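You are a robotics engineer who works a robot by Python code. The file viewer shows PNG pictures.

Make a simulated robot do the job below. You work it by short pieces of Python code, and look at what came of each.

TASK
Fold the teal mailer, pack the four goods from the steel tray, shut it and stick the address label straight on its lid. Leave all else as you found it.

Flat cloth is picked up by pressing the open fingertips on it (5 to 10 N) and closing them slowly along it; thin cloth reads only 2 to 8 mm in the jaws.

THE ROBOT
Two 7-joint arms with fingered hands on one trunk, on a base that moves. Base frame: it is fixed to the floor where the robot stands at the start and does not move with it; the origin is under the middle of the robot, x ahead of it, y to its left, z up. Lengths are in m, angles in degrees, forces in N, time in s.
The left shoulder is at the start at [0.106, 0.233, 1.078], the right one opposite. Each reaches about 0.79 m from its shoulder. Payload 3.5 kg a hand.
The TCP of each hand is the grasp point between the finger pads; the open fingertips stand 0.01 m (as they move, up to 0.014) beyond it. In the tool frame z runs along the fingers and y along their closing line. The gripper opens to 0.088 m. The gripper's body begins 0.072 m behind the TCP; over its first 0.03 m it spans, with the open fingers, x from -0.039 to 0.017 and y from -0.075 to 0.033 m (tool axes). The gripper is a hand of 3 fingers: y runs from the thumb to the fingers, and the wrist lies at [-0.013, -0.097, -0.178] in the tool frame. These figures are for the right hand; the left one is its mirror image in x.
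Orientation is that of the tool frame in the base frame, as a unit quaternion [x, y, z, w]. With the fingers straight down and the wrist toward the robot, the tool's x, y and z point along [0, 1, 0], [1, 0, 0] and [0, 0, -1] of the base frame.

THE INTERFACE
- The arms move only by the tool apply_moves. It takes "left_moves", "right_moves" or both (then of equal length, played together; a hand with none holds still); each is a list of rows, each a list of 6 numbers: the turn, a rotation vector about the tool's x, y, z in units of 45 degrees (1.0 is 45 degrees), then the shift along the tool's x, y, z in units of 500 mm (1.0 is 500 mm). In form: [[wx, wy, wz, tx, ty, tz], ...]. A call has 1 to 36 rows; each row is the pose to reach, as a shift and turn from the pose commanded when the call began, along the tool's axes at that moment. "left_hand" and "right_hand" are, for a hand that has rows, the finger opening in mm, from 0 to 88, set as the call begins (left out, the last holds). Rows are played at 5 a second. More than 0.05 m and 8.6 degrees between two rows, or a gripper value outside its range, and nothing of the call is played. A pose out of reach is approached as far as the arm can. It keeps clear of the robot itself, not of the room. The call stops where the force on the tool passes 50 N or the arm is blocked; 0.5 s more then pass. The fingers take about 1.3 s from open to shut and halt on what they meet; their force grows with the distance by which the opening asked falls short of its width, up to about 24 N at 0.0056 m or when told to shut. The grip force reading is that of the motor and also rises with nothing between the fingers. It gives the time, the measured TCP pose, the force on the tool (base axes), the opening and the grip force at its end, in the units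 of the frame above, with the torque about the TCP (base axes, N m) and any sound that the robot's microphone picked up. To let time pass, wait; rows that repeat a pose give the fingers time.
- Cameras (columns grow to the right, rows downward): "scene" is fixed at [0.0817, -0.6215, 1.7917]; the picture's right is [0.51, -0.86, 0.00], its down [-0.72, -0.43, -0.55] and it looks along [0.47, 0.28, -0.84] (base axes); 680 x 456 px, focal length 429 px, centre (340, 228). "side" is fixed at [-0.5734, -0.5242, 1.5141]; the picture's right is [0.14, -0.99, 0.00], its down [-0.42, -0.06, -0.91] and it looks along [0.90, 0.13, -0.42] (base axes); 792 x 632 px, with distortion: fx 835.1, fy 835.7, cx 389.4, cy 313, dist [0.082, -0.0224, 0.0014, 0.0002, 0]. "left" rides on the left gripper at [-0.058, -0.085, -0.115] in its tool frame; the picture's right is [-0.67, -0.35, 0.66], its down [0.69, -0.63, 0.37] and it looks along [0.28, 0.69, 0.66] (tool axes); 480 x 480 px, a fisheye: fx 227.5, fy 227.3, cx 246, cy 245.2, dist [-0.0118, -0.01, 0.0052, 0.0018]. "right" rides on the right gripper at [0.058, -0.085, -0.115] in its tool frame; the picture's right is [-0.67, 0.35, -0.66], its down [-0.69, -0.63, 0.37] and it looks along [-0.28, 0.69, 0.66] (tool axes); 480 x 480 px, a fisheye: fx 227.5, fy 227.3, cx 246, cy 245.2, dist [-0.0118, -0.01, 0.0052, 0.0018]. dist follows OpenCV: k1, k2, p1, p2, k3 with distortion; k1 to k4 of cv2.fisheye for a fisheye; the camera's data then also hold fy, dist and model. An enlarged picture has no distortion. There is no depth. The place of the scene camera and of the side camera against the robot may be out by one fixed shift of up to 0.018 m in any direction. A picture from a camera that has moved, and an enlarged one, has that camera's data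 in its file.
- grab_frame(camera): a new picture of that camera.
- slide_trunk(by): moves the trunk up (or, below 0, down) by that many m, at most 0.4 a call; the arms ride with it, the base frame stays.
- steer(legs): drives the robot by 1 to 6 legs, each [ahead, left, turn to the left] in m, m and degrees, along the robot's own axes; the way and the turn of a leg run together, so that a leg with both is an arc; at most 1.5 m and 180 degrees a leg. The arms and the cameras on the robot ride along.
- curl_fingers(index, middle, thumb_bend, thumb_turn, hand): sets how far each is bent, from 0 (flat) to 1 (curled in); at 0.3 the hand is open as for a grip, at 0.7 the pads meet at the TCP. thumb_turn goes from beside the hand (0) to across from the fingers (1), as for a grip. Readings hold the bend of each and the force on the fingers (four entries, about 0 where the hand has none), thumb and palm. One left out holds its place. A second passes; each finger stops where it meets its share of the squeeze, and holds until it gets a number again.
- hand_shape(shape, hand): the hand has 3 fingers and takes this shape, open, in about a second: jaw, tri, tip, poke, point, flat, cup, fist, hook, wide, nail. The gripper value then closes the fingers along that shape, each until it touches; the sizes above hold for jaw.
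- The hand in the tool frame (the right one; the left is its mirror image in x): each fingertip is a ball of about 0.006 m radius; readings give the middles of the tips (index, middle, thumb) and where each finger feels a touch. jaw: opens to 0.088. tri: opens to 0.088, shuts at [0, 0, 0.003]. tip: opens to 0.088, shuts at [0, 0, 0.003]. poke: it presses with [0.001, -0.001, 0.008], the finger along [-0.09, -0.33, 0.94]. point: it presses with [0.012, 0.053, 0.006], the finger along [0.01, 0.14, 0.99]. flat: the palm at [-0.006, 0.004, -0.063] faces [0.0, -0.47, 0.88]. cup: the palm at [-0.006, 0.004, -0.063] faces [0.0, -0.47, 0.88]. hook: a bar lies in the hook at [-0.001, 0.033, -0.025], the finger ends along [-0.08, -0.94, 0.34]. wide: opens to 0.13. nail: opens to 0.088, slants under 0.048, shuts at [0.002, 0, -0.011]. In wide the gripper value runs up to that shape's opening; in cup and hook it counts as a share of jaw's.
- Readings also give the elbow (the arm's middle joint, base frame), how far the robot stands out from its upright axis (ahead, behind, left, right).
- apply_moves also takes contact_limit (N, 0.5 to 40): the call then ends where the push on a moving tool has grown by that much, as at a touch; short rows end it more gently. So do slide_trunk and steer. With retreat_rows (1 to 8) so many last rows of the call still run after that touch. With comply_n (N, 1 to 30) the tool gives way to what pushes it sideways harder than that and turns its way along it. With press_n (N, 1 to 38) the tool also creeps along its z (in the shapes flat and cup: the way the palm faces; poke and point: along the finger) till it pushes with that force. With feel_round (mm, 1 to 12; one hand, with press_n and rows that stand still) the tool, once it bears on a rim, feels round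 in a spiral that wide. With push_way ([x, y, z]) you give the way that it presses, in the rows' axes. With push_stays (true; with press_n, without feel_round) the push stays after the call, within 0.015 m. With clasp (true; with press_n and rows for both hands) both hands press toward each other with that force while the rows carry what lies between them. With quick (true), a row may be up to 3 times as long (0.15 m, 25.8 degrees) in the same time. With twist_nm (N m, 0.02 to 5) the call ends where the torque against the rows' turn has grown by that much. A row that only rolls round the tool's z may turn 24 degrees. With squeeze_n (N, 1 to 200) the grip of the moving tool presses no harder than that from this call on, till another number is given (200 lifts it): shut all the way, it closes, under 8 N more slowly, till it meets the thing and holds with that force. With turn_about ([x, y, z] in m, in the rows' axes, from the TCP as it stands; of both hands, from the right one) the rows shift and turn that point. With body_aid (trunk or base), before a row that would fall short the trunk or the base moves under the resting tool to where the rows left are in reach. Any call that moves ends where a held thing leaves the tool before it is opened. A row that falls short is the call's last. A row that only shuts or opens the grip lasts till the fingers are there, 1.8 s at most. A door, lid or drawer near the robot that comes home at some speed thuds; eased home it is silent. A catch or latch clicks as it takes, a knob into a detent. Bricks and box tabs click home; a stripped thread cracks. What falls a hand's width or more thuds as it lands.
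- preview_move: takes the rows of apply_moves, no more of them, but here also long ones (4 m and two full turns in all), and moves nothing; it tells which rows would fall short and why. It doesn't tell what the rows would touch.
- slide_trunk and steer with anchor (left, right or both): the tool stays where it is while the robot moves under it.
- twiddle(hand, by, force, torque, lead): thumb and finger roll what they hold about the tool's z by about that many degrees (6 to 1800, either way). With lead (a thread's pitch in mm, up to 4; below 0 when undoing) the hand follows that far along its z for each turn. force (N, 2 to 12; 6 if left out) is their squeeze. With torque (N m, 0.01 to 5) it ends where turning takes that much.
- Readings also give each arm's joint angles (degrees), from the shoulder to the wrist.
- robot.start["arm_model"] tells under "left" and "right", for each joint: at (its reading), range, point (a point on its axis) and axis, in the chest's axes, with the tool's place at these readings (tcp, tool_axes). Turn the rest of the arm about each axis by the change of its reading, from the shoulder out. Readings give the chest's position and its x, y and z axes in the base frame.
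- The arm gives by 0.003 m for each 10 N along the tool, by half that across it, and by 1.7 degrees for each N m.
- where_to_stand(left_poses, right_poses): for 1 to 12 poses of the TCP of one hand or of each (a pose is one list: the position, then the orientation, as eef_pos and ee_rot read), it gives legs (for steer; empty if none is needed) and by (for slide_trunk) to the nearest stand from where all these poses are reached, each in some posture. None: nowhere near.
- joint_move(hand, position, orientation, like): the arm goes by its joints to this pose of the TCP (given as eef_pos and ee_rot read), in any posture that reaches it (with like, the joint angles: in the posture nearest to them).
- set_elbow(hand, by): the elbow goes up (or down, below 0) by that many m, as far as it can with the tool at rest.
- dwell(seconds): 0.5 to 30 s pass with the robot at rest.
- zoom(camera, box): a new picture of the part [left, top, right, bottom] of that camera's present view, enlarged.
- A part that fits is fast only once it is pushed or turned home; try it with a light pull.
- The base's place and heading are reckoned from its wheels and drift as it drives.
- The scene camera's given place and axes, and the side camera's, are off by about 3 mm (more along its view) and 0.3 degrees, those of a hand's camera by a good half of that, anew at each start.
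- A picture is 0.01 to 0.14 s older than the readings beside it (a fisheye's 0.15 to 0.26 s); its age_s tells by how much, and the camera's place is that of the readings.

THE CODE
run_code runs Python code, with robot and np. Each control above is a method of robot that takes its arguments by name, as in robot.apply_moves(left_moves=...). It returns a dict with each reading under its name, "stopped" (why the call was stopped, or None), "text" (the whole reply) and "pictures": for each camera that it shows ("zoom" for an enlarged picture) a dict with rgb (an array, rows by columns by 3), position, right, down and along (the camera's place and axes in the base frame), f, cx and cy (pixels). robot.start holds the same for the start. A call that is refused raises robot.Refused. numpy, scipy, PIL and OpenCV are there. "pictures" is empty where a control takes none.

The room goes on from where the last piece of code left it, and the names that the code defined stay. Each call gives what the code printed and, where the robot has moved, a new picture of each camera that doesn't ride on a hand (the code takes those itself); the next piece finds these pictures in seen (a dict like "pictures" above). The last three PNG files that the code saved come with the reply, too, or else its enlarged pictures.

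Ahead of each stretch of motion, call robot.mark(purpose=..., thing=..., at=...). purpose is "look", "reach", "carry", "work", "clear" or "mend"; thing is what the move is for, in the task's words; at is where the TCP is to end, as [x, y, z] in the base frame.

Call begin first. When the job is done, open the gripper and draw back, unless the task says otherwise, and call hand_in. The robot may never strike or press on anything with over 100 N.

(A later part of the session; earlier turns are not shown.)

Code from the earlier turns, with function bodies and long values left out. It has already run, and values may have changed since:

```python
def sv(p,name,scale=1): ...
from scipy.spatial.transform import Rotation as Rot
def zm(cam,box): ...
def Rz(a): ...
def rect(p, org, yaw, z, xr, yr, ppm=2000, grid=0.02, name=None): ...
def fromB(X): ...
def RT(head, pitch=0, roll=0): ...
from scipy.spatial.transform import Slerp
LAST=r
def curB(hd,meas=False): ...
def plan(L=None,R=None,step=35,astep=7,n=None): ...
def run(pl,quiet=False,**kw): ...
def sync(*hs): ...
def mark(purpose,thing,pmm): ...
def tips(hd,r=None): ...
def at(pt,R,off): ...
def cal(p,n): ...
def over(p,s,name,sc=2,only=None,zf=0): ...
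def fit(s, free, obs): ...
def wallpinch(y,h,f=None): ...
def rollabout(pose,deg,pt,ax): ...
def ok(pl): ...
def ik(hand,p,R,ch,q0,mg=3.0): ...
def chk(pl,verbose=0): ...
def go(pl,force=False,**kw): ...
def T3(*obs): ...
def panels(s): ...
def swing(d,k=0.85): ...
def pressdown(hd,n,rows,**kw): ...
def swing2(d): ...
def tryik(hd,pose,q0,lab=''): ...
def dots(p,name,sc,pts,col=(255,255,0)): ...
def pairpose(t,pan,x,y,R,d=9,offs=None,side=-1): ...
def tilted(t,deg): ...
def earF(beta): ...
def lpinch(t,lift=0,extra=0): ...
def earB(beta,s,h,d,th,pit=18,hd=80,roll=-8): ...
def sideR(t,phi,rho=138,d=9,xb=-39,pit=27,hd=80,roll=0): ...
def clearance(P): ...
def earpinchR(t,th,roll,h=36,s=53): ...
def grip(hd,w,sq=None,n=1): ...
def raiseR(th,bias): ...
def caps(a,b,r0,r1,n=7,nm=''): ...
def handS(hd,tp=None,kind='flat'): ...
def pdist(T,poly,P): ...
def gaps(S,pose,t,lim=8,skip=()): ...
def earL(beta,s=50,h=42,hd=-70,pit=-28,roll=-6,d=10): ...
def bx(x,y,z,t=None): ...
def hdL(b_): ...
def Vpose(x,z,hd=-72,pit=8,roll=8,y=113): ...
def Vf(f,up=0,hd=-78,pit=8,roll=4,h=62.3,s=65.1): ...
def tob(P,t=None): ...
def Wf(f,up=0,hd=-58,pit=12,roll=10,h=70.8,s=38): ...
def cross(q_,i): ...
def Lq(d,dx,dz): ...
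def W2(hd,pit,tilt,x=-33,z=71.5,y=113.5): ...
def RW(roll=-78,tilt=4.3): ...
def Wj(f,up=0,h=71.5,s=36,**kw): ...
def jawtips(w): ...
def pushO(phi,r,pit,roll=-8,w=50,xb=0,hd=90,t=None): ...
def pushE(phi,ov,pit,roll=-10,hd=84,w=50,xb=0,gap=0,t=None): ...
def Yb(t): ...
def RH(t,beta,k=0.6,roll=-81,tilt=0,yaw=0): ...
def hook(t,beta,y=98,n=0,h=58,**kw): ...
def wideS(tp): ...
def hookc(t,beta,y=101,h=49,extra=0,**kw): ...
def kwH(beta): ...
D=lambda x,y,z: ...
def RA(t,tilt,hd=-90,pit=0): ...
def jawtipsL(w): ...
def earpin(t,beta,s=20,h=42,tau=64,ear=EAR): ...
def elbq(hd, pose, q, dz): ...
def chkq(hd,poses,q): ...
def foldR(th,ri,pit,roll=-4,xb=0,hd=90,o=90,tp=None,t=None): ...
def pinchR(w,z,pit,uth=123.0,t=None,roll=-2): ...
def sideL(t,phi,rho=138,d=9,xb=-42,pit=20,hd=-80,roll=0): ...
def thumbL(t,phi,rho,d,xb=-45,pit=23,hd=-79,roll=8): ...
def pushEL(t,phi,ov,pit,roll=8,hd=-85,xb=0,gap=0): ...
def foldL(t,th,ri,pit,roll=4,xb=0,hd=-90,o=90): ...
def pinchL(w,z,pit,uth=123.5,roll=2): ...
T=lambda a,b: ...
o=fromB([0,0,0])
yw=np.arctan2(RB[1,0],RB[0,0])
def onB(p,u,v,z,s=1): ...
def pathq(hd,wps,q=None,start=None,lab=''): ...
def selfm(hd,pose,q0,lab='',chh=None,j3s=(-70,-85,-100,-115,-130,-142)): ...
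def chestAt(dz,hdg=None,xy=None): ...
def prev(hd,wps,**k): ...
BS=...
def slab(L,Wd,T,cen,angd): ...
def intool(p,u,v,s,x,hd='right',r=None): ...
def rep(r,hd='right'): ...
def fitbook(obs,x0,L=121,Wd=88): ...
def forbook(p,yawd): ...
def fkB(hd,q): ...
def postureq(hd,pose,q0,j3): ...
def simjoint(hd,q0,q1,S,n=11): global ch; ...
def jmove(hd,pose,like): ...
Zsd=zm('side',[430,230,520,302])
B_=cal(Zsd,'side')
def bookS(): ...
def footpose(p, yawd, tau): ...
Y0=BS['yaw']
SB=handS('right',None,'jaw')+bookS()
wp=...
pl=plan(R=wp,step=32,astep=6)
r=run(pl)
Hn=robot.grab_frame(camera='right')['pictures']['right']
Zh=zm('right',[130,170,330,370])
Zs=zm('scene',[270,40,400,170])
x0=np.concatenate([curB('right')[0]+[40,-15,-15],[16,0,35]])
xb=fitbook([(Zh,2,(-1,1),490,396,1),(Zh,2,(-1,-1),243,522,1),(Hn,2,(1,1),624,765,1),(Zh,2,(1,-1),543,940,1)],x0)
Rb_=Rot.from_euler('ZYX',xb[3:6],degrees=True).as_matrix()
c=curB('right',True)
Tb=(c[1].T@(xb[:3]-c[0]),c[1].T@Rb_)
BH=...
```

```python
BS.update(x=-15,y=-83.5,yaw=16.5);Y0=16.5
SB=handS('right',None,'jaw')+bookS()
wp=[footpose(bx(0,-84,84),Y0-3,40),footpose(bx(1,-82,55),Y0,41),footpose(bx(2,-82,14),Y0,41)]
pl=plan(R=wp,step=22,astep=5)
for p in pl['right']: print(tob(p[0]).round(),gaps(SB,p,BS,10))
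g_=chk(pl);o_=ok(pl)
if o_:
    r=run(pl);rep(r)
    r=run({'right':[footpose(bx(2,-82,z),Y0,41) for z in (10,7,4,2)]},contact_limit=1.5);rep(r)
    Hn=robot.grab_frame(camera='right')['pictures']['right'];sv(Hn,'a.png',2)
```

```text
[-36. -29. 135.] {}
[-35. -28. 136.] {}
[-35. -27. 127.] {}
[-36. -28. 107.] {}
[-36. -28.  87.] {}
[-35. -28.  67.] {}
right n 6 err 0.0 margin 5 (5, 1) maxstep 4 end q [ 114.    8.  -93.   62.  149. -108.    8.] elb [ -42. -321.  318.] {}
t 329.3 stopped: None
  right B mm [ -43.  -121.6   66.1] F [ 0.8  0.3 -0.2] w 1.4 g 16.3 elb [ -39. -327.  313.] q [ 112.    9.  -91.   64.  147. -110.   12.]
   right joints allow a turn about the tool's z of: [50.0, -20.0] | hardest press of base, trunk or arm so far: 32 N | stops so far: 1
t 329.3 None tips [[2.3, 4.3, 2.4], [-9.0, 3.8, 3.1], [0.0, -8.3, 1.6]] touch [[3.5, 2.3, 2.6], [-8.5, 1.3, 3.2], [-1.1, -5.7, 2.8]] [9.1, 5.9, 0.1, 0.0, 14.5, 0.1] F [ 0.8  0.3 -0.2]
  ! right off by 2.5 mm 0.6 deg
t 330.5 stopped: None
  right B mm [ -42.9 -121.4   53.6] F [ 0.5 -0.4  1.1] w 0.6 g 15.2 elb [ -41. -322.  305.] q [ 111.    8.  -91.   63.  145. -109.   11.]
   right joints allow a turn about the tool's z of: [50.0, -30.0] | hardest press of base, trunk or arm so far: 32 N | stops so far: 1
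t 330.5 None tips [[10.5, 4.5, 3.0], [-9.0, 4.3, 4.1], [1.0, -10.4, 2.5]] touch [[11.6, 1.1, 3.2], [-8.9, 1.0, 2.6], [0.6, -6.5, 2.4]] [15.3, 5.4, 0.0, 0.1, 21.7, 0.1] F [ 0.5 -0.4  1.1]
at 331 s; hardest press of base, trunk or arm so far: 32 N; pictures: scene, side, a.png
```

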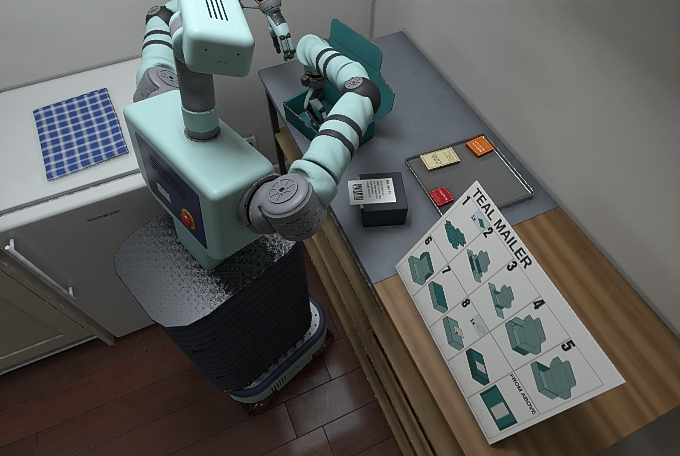

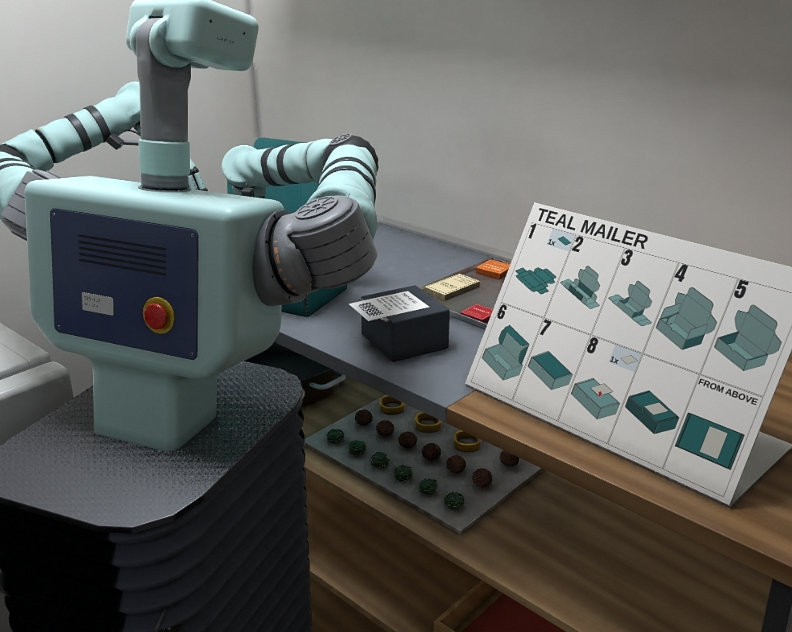

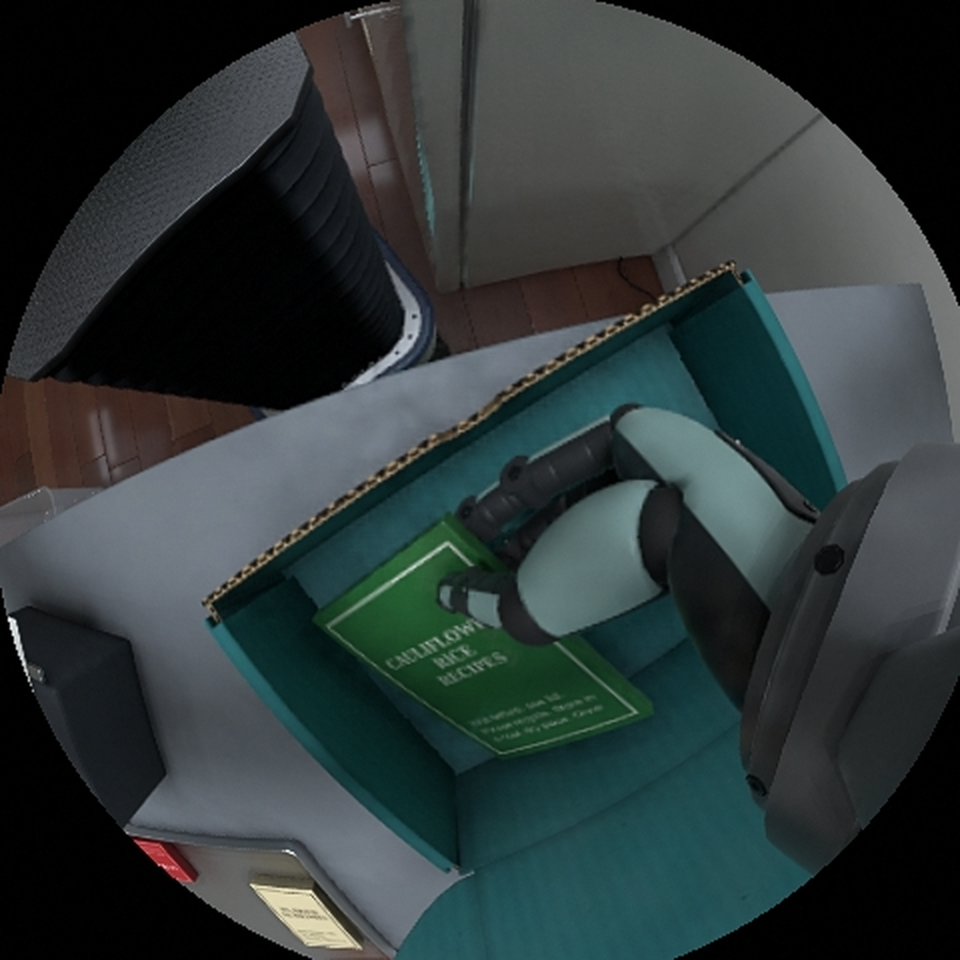

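```python
c=curB('right');I76=np.array([5,44,3.])
f0=tob(c[0]+c[1]@I76);print(f0, c[1].T@Rz(np.radians(Y0))@[0,1,0])
Rend=RT(Y0+90,-15,0);sl_=Slerp([0,1],Rot.from_matrix([c[1],Rend]))
seq=[(0,f0),(0,f0),(0,f0),(0.18,[f0[0]+1,f0[1]+3,f0[2]-3]),(0.38,[f0[0]+2,7,17]),(0.6,[f0[0]+3,13,14]),(0.8,[f0[0]+4,21,13]),(1,[f0[0]+5,30,13]),(1,[f0[0]+5,44,14])]
pl={'right':[at(bx(*p),sl_(u).as_matrix(),I76) for u,p in seq]}
S76=handS('right',jawtips(76),'jaw')
for p in pl['right']: print(tob(p[0]).round(),gaps(S76,p,BS,8))
g_=chk(pl)
mark('clear','recipe booklet, laid flat in the mailer',pl['right'][-1][0])
if ok(pl):
    r=run(pl,right_hand=76,squeeze_n=200);rep(r)
    Hn=robot.grab_frame(camera='right')['pictures']['right'];sv(Hn,'a.png',2)
```

```text
[-51.7098  -2.9385  22.0244] [-0.1935  0.641  -0.7428]
[-35. -28.  55.] {}
[-35. -28.  55.] {}
[-35. -28.  55.] {}
[-36. -29.  49.] {'base:middle': 7}
[-37. -26.  44.] {'base:index': 7, 'base:middle': 6}
[-39. -24.  37.] {'base:index': 4, 'base:middle': 3, 'table:index': 7, 'table:middle': 6}
[-40. -19.  32.] {'base:index': 3, 'base:middle': 3, 'table:index': 6, 'table:middle': 6}
[-42. -12.  27.] {'base:index': 3, 'base:middle': 3, 'table:index': 6, 'table:middle': 6}
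[-42.   2.  28.] {'base:index': 4, 'base:middle': 4, 'table:index': 7, 'table:middle': 7}
right n 9 err 0.0 margin 19 (5, 1) maxstep 9 end q [ 97.  25. -81.  91. 109. -71.  18.] elb [  16. -416.  265.] {}
t 334.4 stopped: None
  right B mm [-56.8 -93.5  27.6] F [0.5 0.5 0.3] w 77.7 g 0.0 elb [  14. -418.  272.] q [ 98.  25. -81.  92. 109. -70.  19.]
   right joints allow a turn about the tool's z of: [90.0, -80.0] | hardest press of base, trunk or arm so far: 32 N | stops so far: 1
t 334.4 None tips [[5.1, 43.8, 3.4], [-9.4, 44.1, 3.4], [0.6, -44.0, 3.5]] touch None [0.1, 0.0, 0.0, 0.0, 0.0, 0.0] F [0.5 0.5 0.3]
at 334 s; hardest press of base, trunk or arm so far: 32 N; pictures: scene, side, a.png
```

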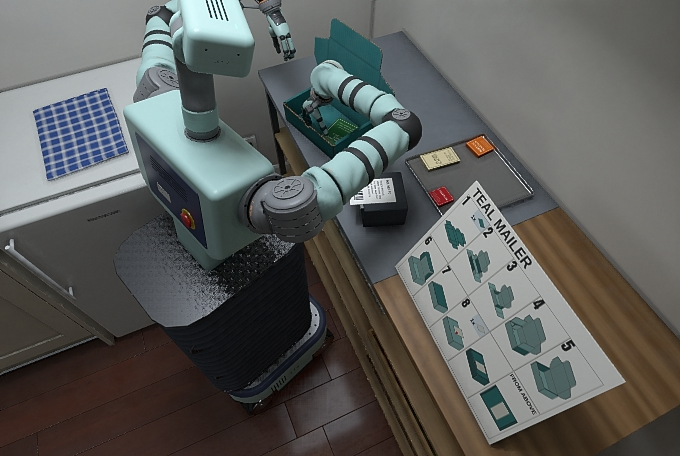

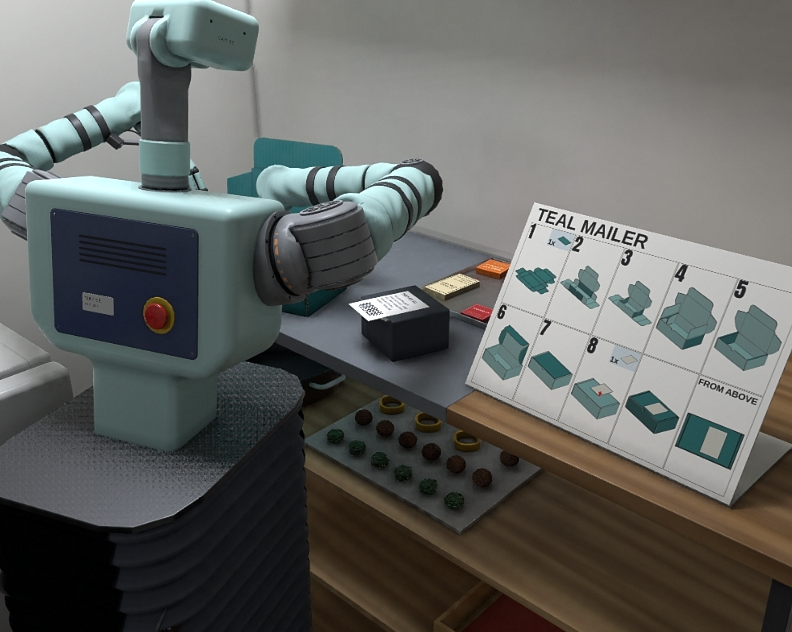

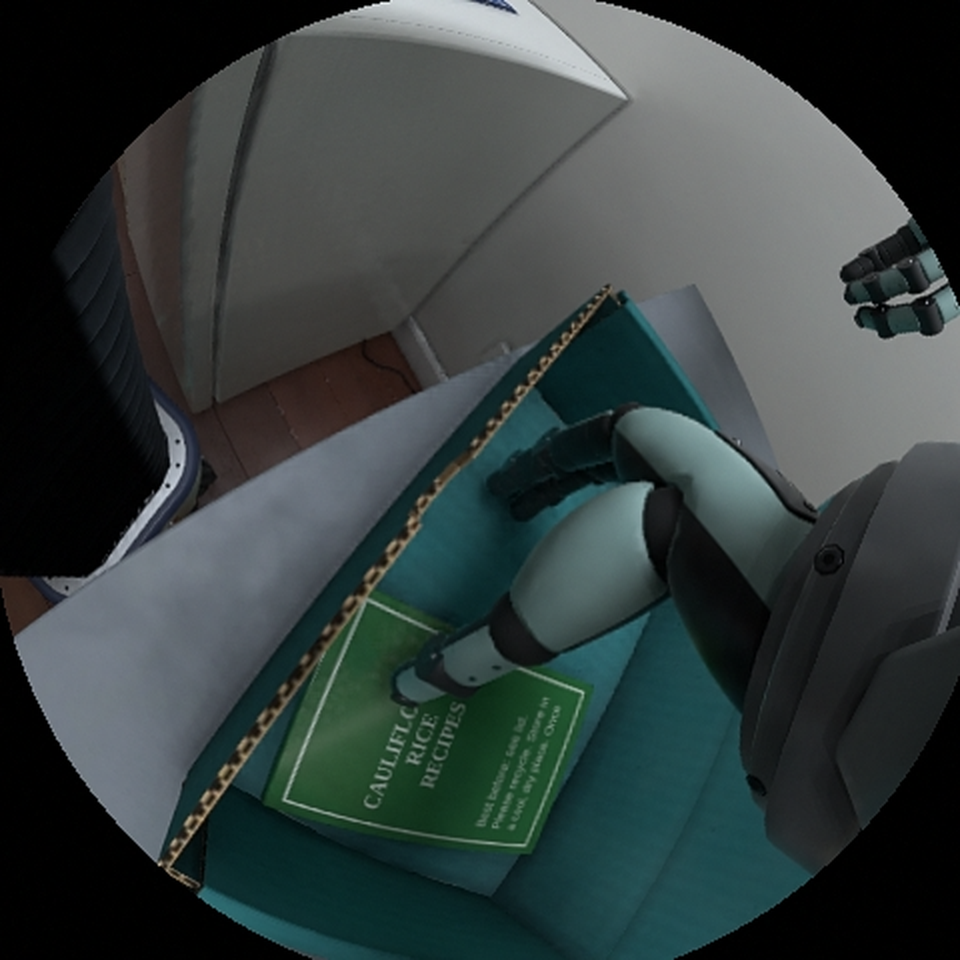

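```python
Z7=zm('right',[70,250,330,480]);sv(Z7,'a.png',2)
rect(Hn,fromB([BS['x']/1000,BS['y']/1000,0]),yw+np.radians(BS['yaw']),o[2]+0.0115,(-0.10,0.10),(-0.13,0.13),ppm=3500,grid=0.01,name='b.png')
for nm,uv,z in [('FR',(264,803),11.5),('BR',(532,853),11.5),('BL',(593,687),11.5),('FL',(368,593),11.5),('floor BR',(491,894),3),('floor FR',(218,782),3),('floor FL',(535,388),3)]: print(nm,tob(onB(Hn,*uv,z,2)).round(1))
Zs=zm('scene',[280,80,390,165]);sv(Zs,'c.png',1.5)
```

```text
FR [ -50.5 -104.4   11.5]
BR [ 67.5 -76.5  11.5]
BL [46.5  7.3 11.5]
FL [-64.5 -21.2  11.5]
floor BR [  69.4 -106.5    3. ]
floor FR [ -65.2 -110.3    3. ]
floor FL [-60.3 106.    3. ]
at 334 s; hardest press of base, trunk or arm so far: 32 N; pictures: a.png, b.png, c.png
```

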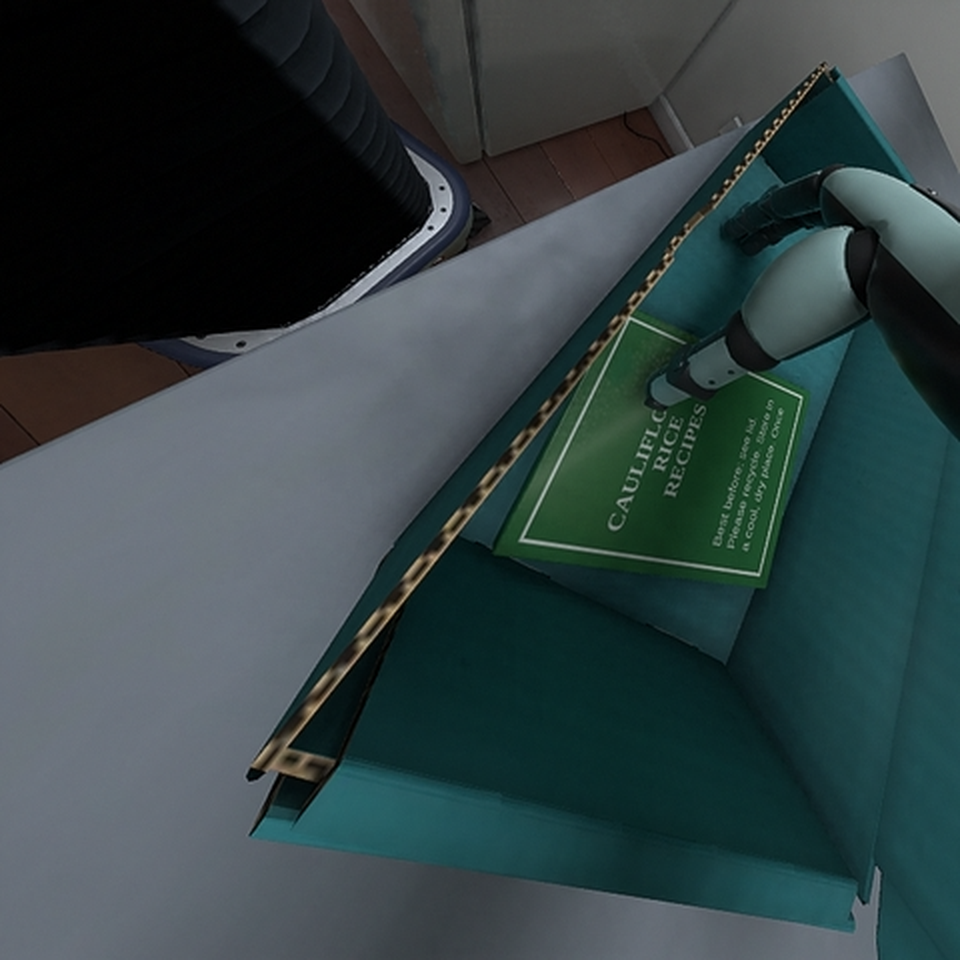

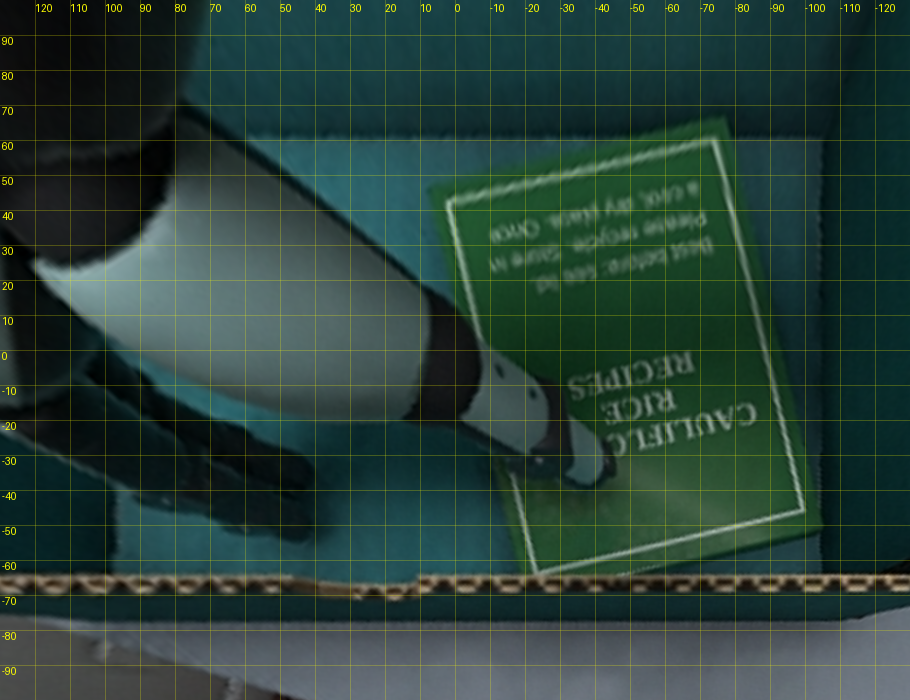

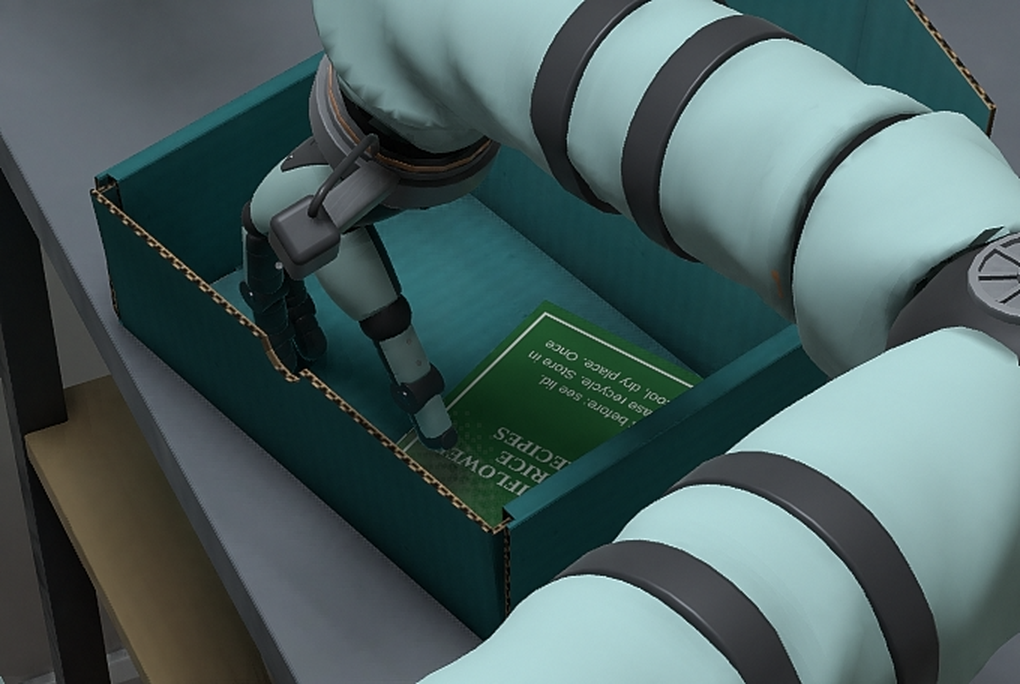

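```python
T76=np.array([0.6,-44,3.5]);Ra=RT(Y0+92,-3,0);Rb2=RT(Y0+82,-3,0)
pl={'right':[at(bx(-39,-52,32),RT(Y0+91,-9,0),T76),at(bx(-37,-62,24),Ra,T76)]}
chk(pl)
mark('work','recipe booklet, squared in the mailer',at(bx(-34,-42,18),Rb2,T76)[0])
r=run(pl,quiet=True)
r=run({'right':[at(bx(-37,-62,z),Ra,T76) for z in (21,19,17.5,16)]},contact_limit=1.2);rep(r);print([tob(t).round(1) for t in tips('right')])
c=curB('right');t0_=c[0]+c[1]@T76
if r['stopped']:
    pl={'right':[at(t0_+D(3.5*u,20*u,0),RT(Y0+92-10*u,-3,0),T76) for u in (0.0,0.2,0.4,0.6,0.8,1)]}
    r=run(pl,press_n=1.5);rep(r)
    Hn=robot.grab_frame(camera='right')['pictures']['right'];sv(Hn,'a.png',2)
    rect(Hn,fromB([BS['x']/1000,BS['y']/1000,0]),yw+np.radians(BS['yaw']),o[2]+0.0115,(-0.10,0.10),(-0.13,0.13),ppm=3500,grid=0.01,name='b.png')
```

```text
right n 2 err 0.0 margin 45 (4, 1) maxstep 5 end q [ 89.  34. -76.  99. 103. -60.   9.] elb [  28. -474.  235.] {'card': 123}
t 336.3 stopped: None
  right B mm [ -47.1 -113.4   16.5] F [-0.6 -0.8  0.4] w 77.7 g 0.0 elb [  25. -477.  231.] q [ 88.  34. -77. 100. 102. -60.  10.]
   right joints allow a turn about the tool's z of: [120.0, -100.0] | hardest press of base, trunk or arm so far: 32 N | stops so far: 1
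t 336.3 None tips [[5.1, 43.8, 3.4], [-9.4, 44.1, 3.4], [0.6, -44.0, 3.5]] touch None [0.0, 0.1, 0.0, 0.0, 0.0, 0.1] F [-0.6 -0.8  0.4]
[array([-45.8,  23.8,  10.5]), array([-31.3,  24.5,  10.5]), array([-38.4, -63.7,  15.6])]
at 336 s; hardest press of base, trunk or arm so far: 32 N; pictures: scene, side
```

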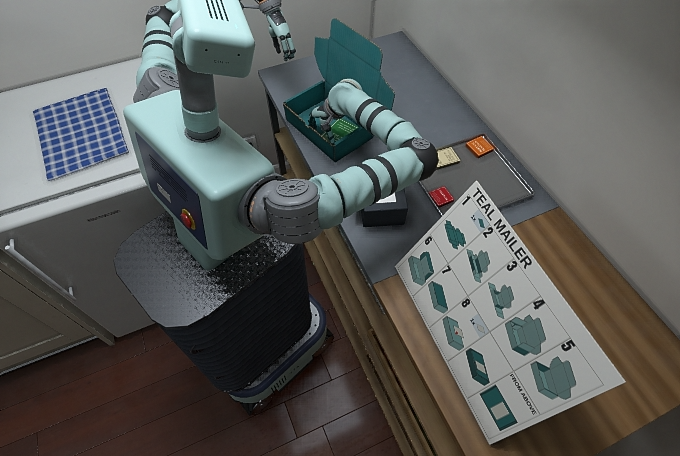

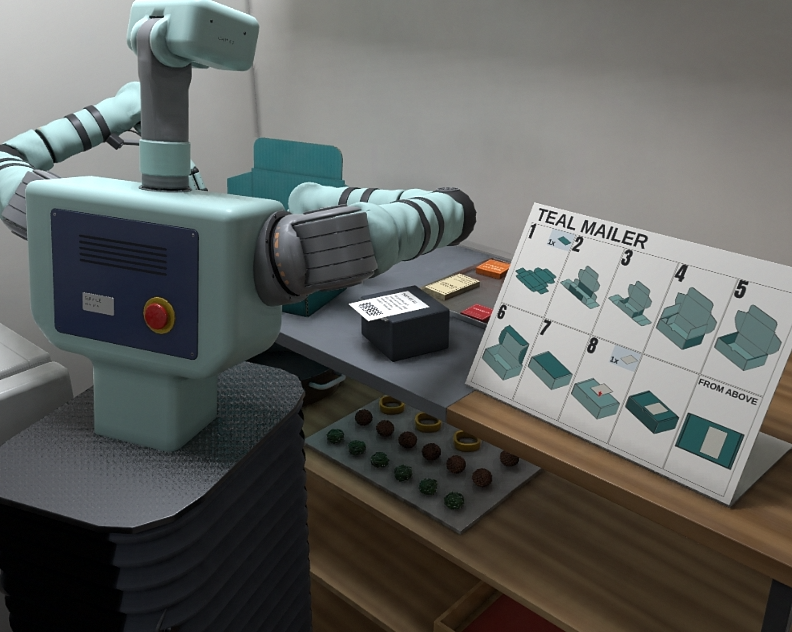

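```python
c=curB('right');t0_=c[0]+c[1]@T76
pl={'right':[at(t0_+D(3.5*u,20*u,-1.5),RT(Y0+92-10*u,0,0),T76) for u in (0,0,0,0.15,0.35,0.55,0.78,1)]}
r=run(pl,press_n=1.8);rep(r);print([tob(t).round(1) for t in tips('right')])
Hn=robot.grab_frame(camera='right')['pictures']['right'];sv(Hn,'a.png',2)
rect(Hn,fromB([BS['x']/1000,BS['y']/1000,0]),yw+np.radians(BS['yaw']),o[2]+0.0105,(-0.10,0.10),(-0.13,0.13),ppm=3500,grid=0.01,name='b.png')
```

```text
t 338.4 stopped: None
  right B mm [-41.1 -90.7  16.3] F [-0.5 -1.1  2.6] w 76.4 g 0.1 elb [  23. -467.  231.] q [ 88.  32. -77.  99.  91. -56.  23.]
   right joints allow a turn about the tool's z of: [110.0, -120.0] | hardest press of base, trunk or arm so far: 32 N | stops so far: 1
t 338.4 None tips [[5.1, 43.8, 3.4], [-9.4, 44.1, 3.4], [0.0, -46.3, 2.0]] touch [None, None, [1.2, -46.8, 6.9]] [0.1, 0.1, 0.0, 0.1, 2.7, 0.1] F [-0.5 -1.1  2.6]
[array([-26. ,  44.5,  12.6]), array([-11.6,  42.8,  12.6]), array([-33.4, -45.4,  14.6])]
at 338 s; hardest press of base, trunk or arm so far: 32 N; pictures: scene, side, a.png, b.png
```

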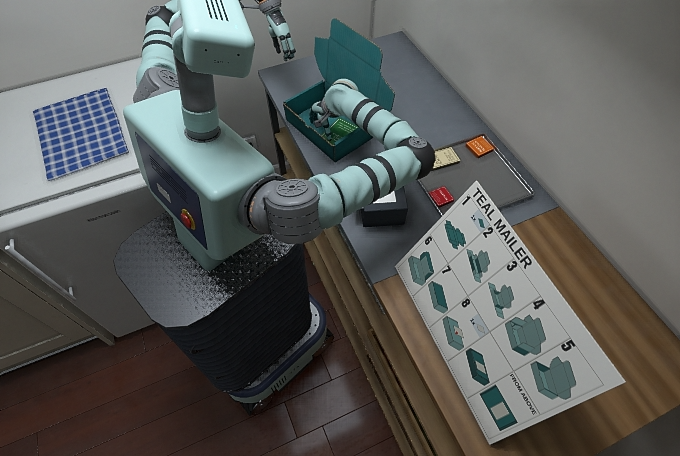

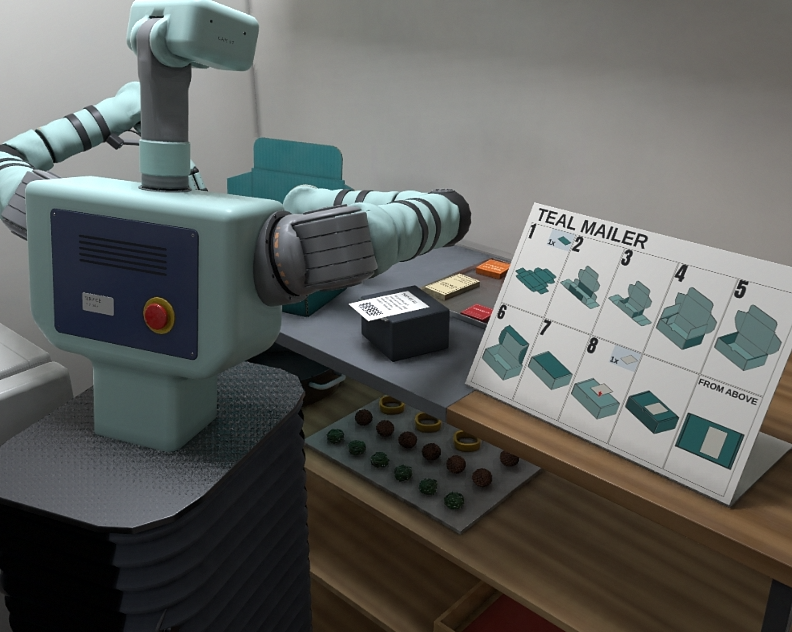

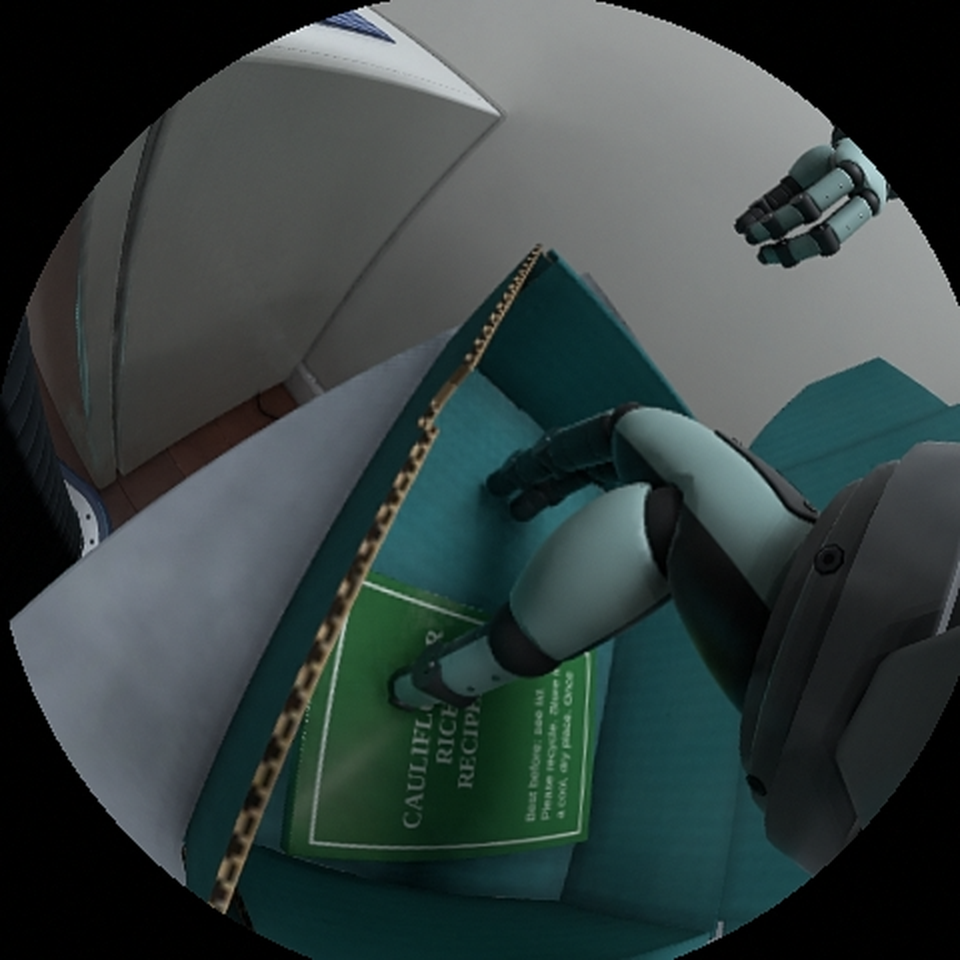

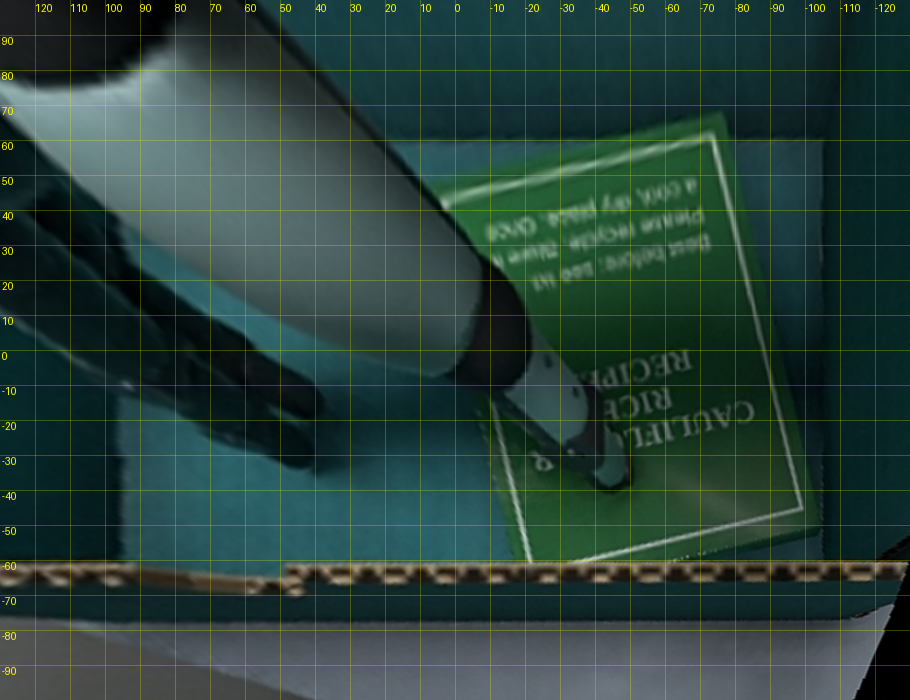

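```python
I50=np.array([-2,31.3,2.8]);Rq=RT(Y0+88,-14,-7)
seq=[([-12,40,24],RT(Y0+84,-6,-2)),([10,34,24],RT(Y0+86,-11,-5)),([27,26,17],Rq),([33,19,9.3],Rq),([34,10,9.0],Rq),([35,2,9.0],Rq),([35,-2.5,9.0],Rq)]
pl={'right':[at(bx(*p),R,I50) for p,R in seq]}
S50_=handS('right',jawtips(50),'jaw')
for p in pl['right']: print(tob(p[0]).round(),gaps(S50_,p,BS,14))
g_=chk(pl)
mark('work','recipe booklet, squared in the mailer',pl['right'][-1][0])
if g_ and ok(pl):
    r=run(pl,right_hand=50);rep(r);print([tob(t).round(1) for t in tips('right')])
    Hn=robot.grab_frame(camera='right')['pictures']['right'];sv(Hn,'a.png',2)
    rect(Hn,fromB([BS['x']/1000,BS['y']/1000,0]),yw+np.radians(BS['yaw']),o[2]+0.0105,(-0.10,0.10),(-0.13,0.13),ppm=3500,grid=0.01,name='b.png')
```

```text
[-17.  10.  30.] {'base:index': 14}
[ 6.  4. 33.] {'base:index': 13}
[24. -4. 27.] {'base:index': 6, 'base:middle': 8, 'table:index': 9, 'table:middle': 11}
[ 30. -11.  19.] {'base:index': -2, 'base:middle': 0, 'table:index': 1, 'table:middle': 3}
[ 31. -20.  19.] {'base:index': -2, 'base:middle': 0, 'table:index': 1, 'table:middle': 3}
[ 32. -28.  19.] {'base:index': -2, 'base:middle': 0, 'table:index': 1, 'table:middle': 3}
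[ 32. -32.  19.] {'base:index': -2, 'base:middle': 0, 'table:index': 1, 'table:middle': 3}
right n 7 err 0.0 margin 48 (2, 2) maxstep 8 end q [ 94.  29. -78.  85. 105. -70.   7.] elb [  22. -442.  251.] {}
  ! right off by 3.3 mm 0.6 deg
t 340.3 stopped: None
  right B mm [  21.8 -103.5   19.7] F [-0.8  2.4  5.8] w 51.6 g 0.0 elb [  22. -445.  255.] q [ 94.  30. -79.  86. 104. -69.   8.]
   right joints allow a turn about the tool's z of: [120.0, -70.0] | hardest press of base, trunk or arm so far: 32 N | stops so far: 1
t 340.3 None tips [[3.9, 31.9, 2.5], [-8.9, 31.4, 3.5], [-0.2, -31.9, 2.8]] touch [[7.4, 33.5, 9.0], [-9.8, 27.0, 5.7], None] [5.5, 0.4, 0.0, 0.0, 0.0, 0.0] F [-0.8  2.4  5.8]
[array([27. ,  0.8,  9.4]), array([39.8,  0. , 10.1]), array([ 29.1, -61.3,  24.4])]
at 340 s; hardest press of base, trunk or arm so far: 32 N; pictures: scene, side, a.png, b.png
```

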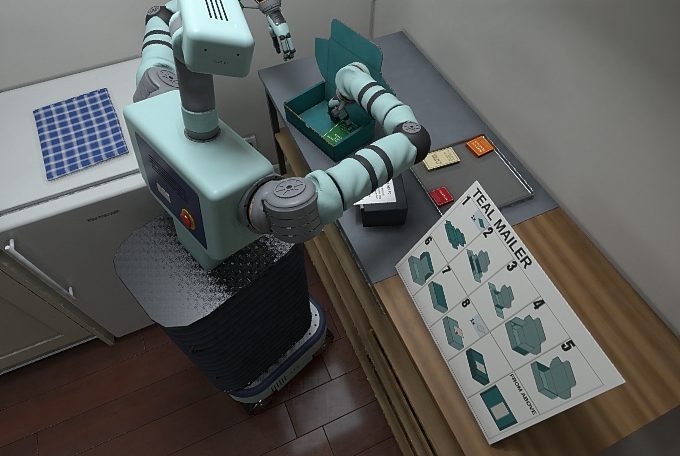

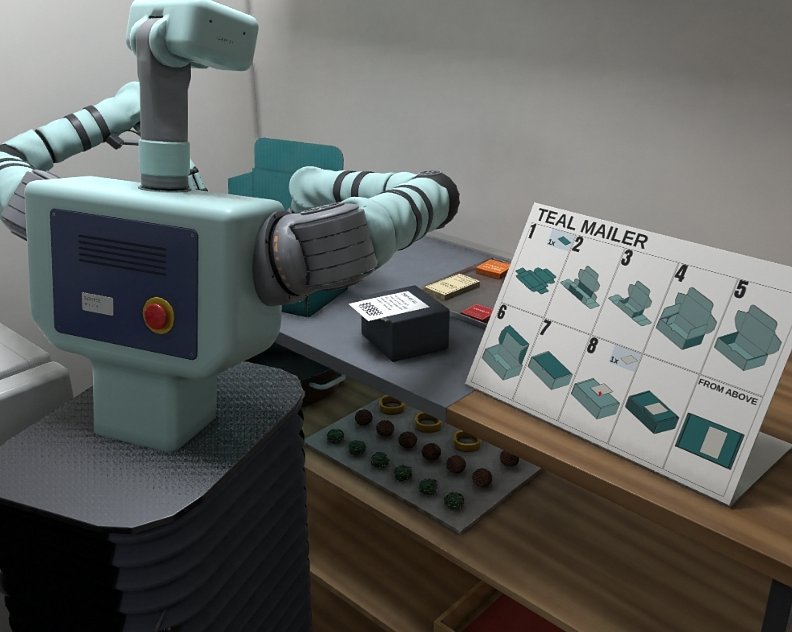

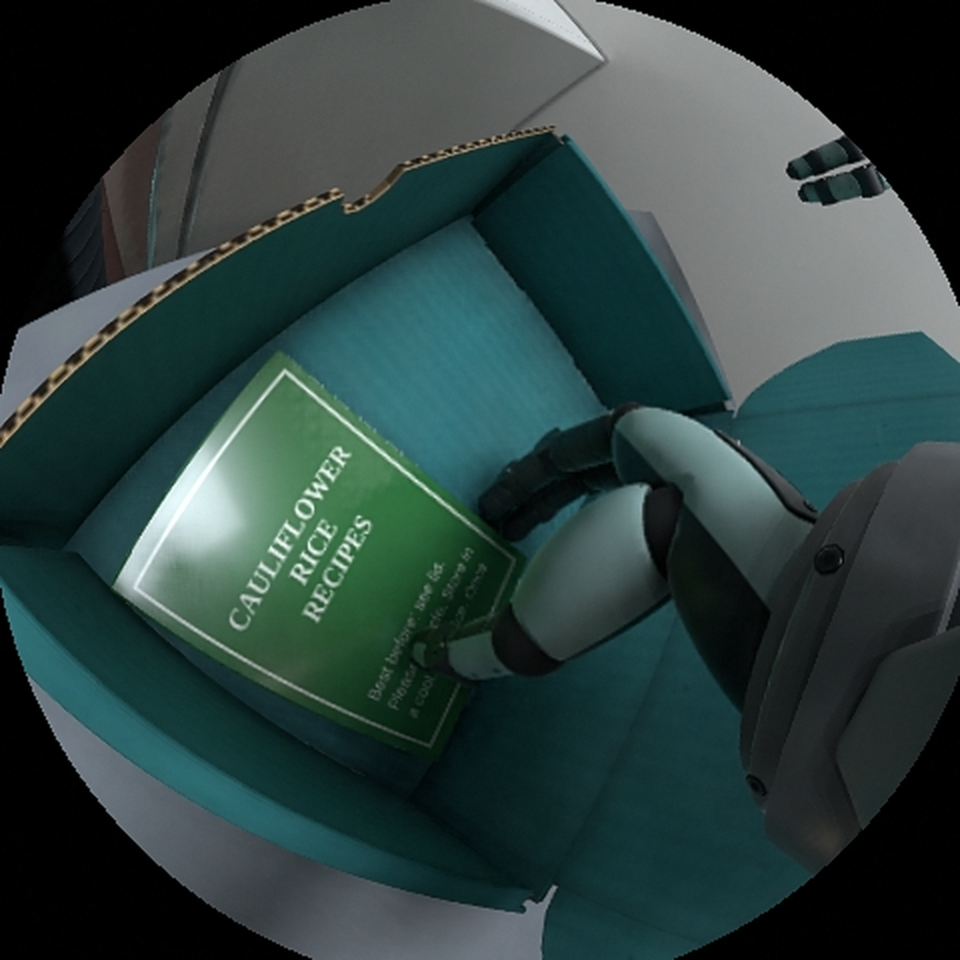

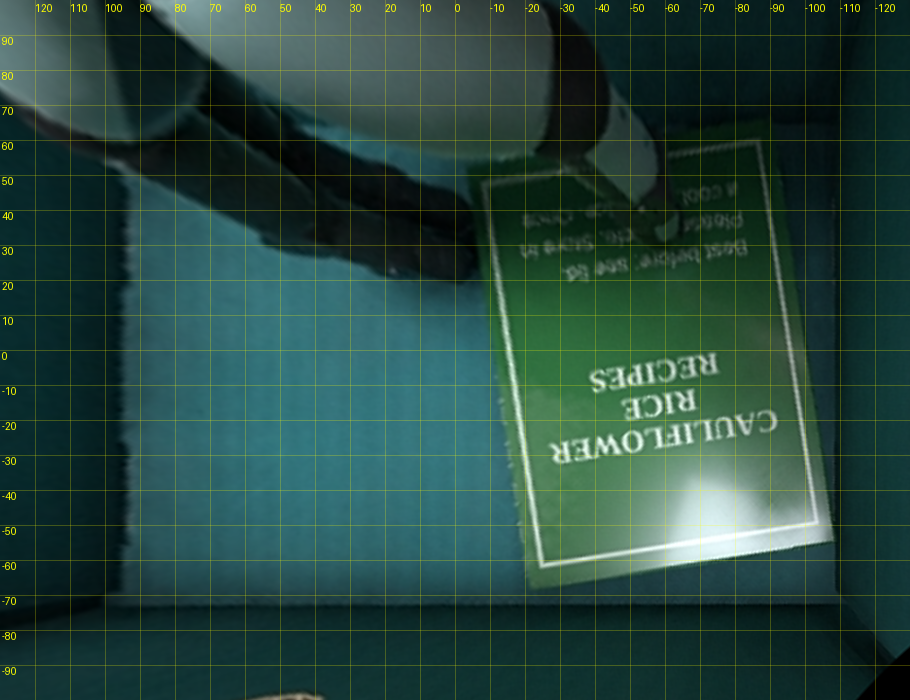

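```python
c=curB('right',True);sync('right')
Cm=np.array([351.5,-347,0]);Rm_=RT(4.5,0,0)
wp=[(c[0]+[-2,2,25],c[1]),(bx(5,-35,100),RT(Y0+78,-8,-4)),(bx(-5,-130,125),RT(72,0,0)),(np.array([70,-290,125]),RT(35,0,0)),(np.array([220,-335,100]),RT(10,0,0)),(Cm+[-15,0,60],Rm_),(Cm+[0,0,36],Rm_)]
pl=plan(R=wp,step=40,astep=8)
S76=handS('right',jawtips(76),'jaw')
for p in pl['right']:
    g_=gaps(S76,p,BS,12)
    if g_: print(tob(p[0]).round(),g_)
g_=chk(pl,3);print(g_,ok(pl))
```

```text
0 [  15. -105.   57.] [ 97.  32. -78.  89. 107. -70.  12.] [  25. -449.  276.]
   3 [  10. -169.  114.] [ 98.  51. -75. 112.  99. -65.  41.] [  30. -542.  313.]
   6 [  36. -238.  125.] [ 97.  65. -76. 124.  89. -67.  68.] [  13. -613.  327.]
   9 [  69. -289.  125.] [ 99.  71. -79. 127.  86. -78.  93.] [  -1. -640.  340.]
   12 [ 179. -323.  107.] [ 96.  69. -82. 108.  85. -78.  94.] [   5. -634.  325.]
   15 [ 289. -342.   76.] [ 92.  59. -82.  79.  84. -71.  83.] [  23. -593.  295.]
right n 18 err 0.0 margin 17 (4, 9) maxstep 13 end q [ 89.  48. -81.  54.  84. -63.  68.] elb [  32. -541.  260.] {'card': 61}
False True
at 340 s; hardest press of base, trunk or arm so far: 32 N; pictures: scene, side
```

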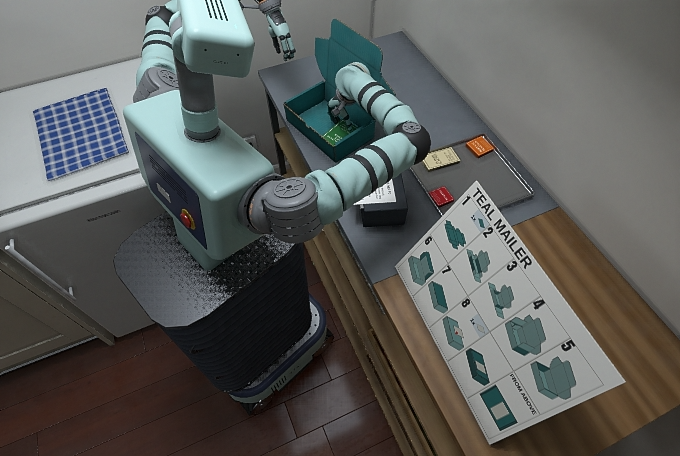

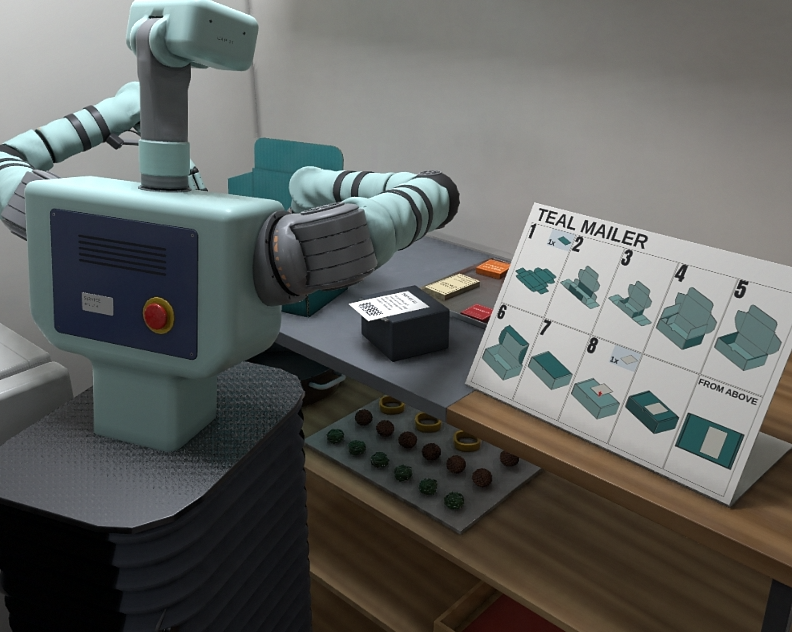

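```python
wp=[(c[0]+[-2,2,25],c[1]),(bx(5,-35,100),RT(Y0+78,-8,-4)),(bx(-12,-150,135),RT(70,0,0))]
pl=plan(R=wp,step=40,astep=8)
mark('reach','biryani masala in the steel tray',Cm+[0,0,13])
if chk(pl) and ok(pl):
    r=run(pl,right_hand=74)
    tg=(Cm+[-4,0,55],Rm_)
    q1=postureq('right',tg,[96,46,-101,51,94,-50,66],-116);print(q1.round())
    simjoint('right',np.array(LAST['right_joint angles']),q1,S76)
```

```text
right n 6 err 0.0 margin 20 (4, 5) maxstep 10 end q [ 97.  65. -74. 124.  96. -64.  54.] elb [  13. -612.  329.] {'card': 92}
t 342.1 stopped: None
  right B mm [  17.5 -229.1  135.9] F [ 0.5  0.3 -0.2] w 74.0 g 0.0 elb [  13. -612.  333.] q [ 99.  65. -74. 124.  96. -65.  55.]
   right joints allow a turn about the tool's z of: [130.0, -90.0] | hardest press of base, trunk or arm so far: 32 N | stops so far: 1
[ 106.   48. -116.   56.  105.  -47.   67.]
   [  13. -231.  138.] low 127 {'card': 107} {}
   [  43. -227.  122.] low 110 {'card': 103} {}
   [  74. -227.  106.] low 91 {'card': 99} {'lid:index': 19, 'dR:index': 1, 'dR:middle': -8, 'dR:palm': 13}
   [ 107. -230.   89.] low 73 {'card': 96} {'dR:index': 1, 'dR:middle': 13, 'dR:palm': -11}
   [ 140. -238.   73.] low 56 {'card': 95} {'dR:thumb': 20}
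   [ 174. -249.   60.] low 42 {'card': 95} {}
   [ 209. -264.   49.] low 31 {'card': 96} {'dR:cam': 16}
   [ 244. -281.   42.] low 25 {'card': 98} {}
   [ 279. -302.   40.] low 25 {'card': 101} {}
   [ 314. -324.   44.] low 31 {'card': 104} {}
   [ 348. -347.   55.] low 44 {'card': 107} {}
at 342 s; hardest press of base, trunk or arm so far: 32 N; pictures: scene, side
```

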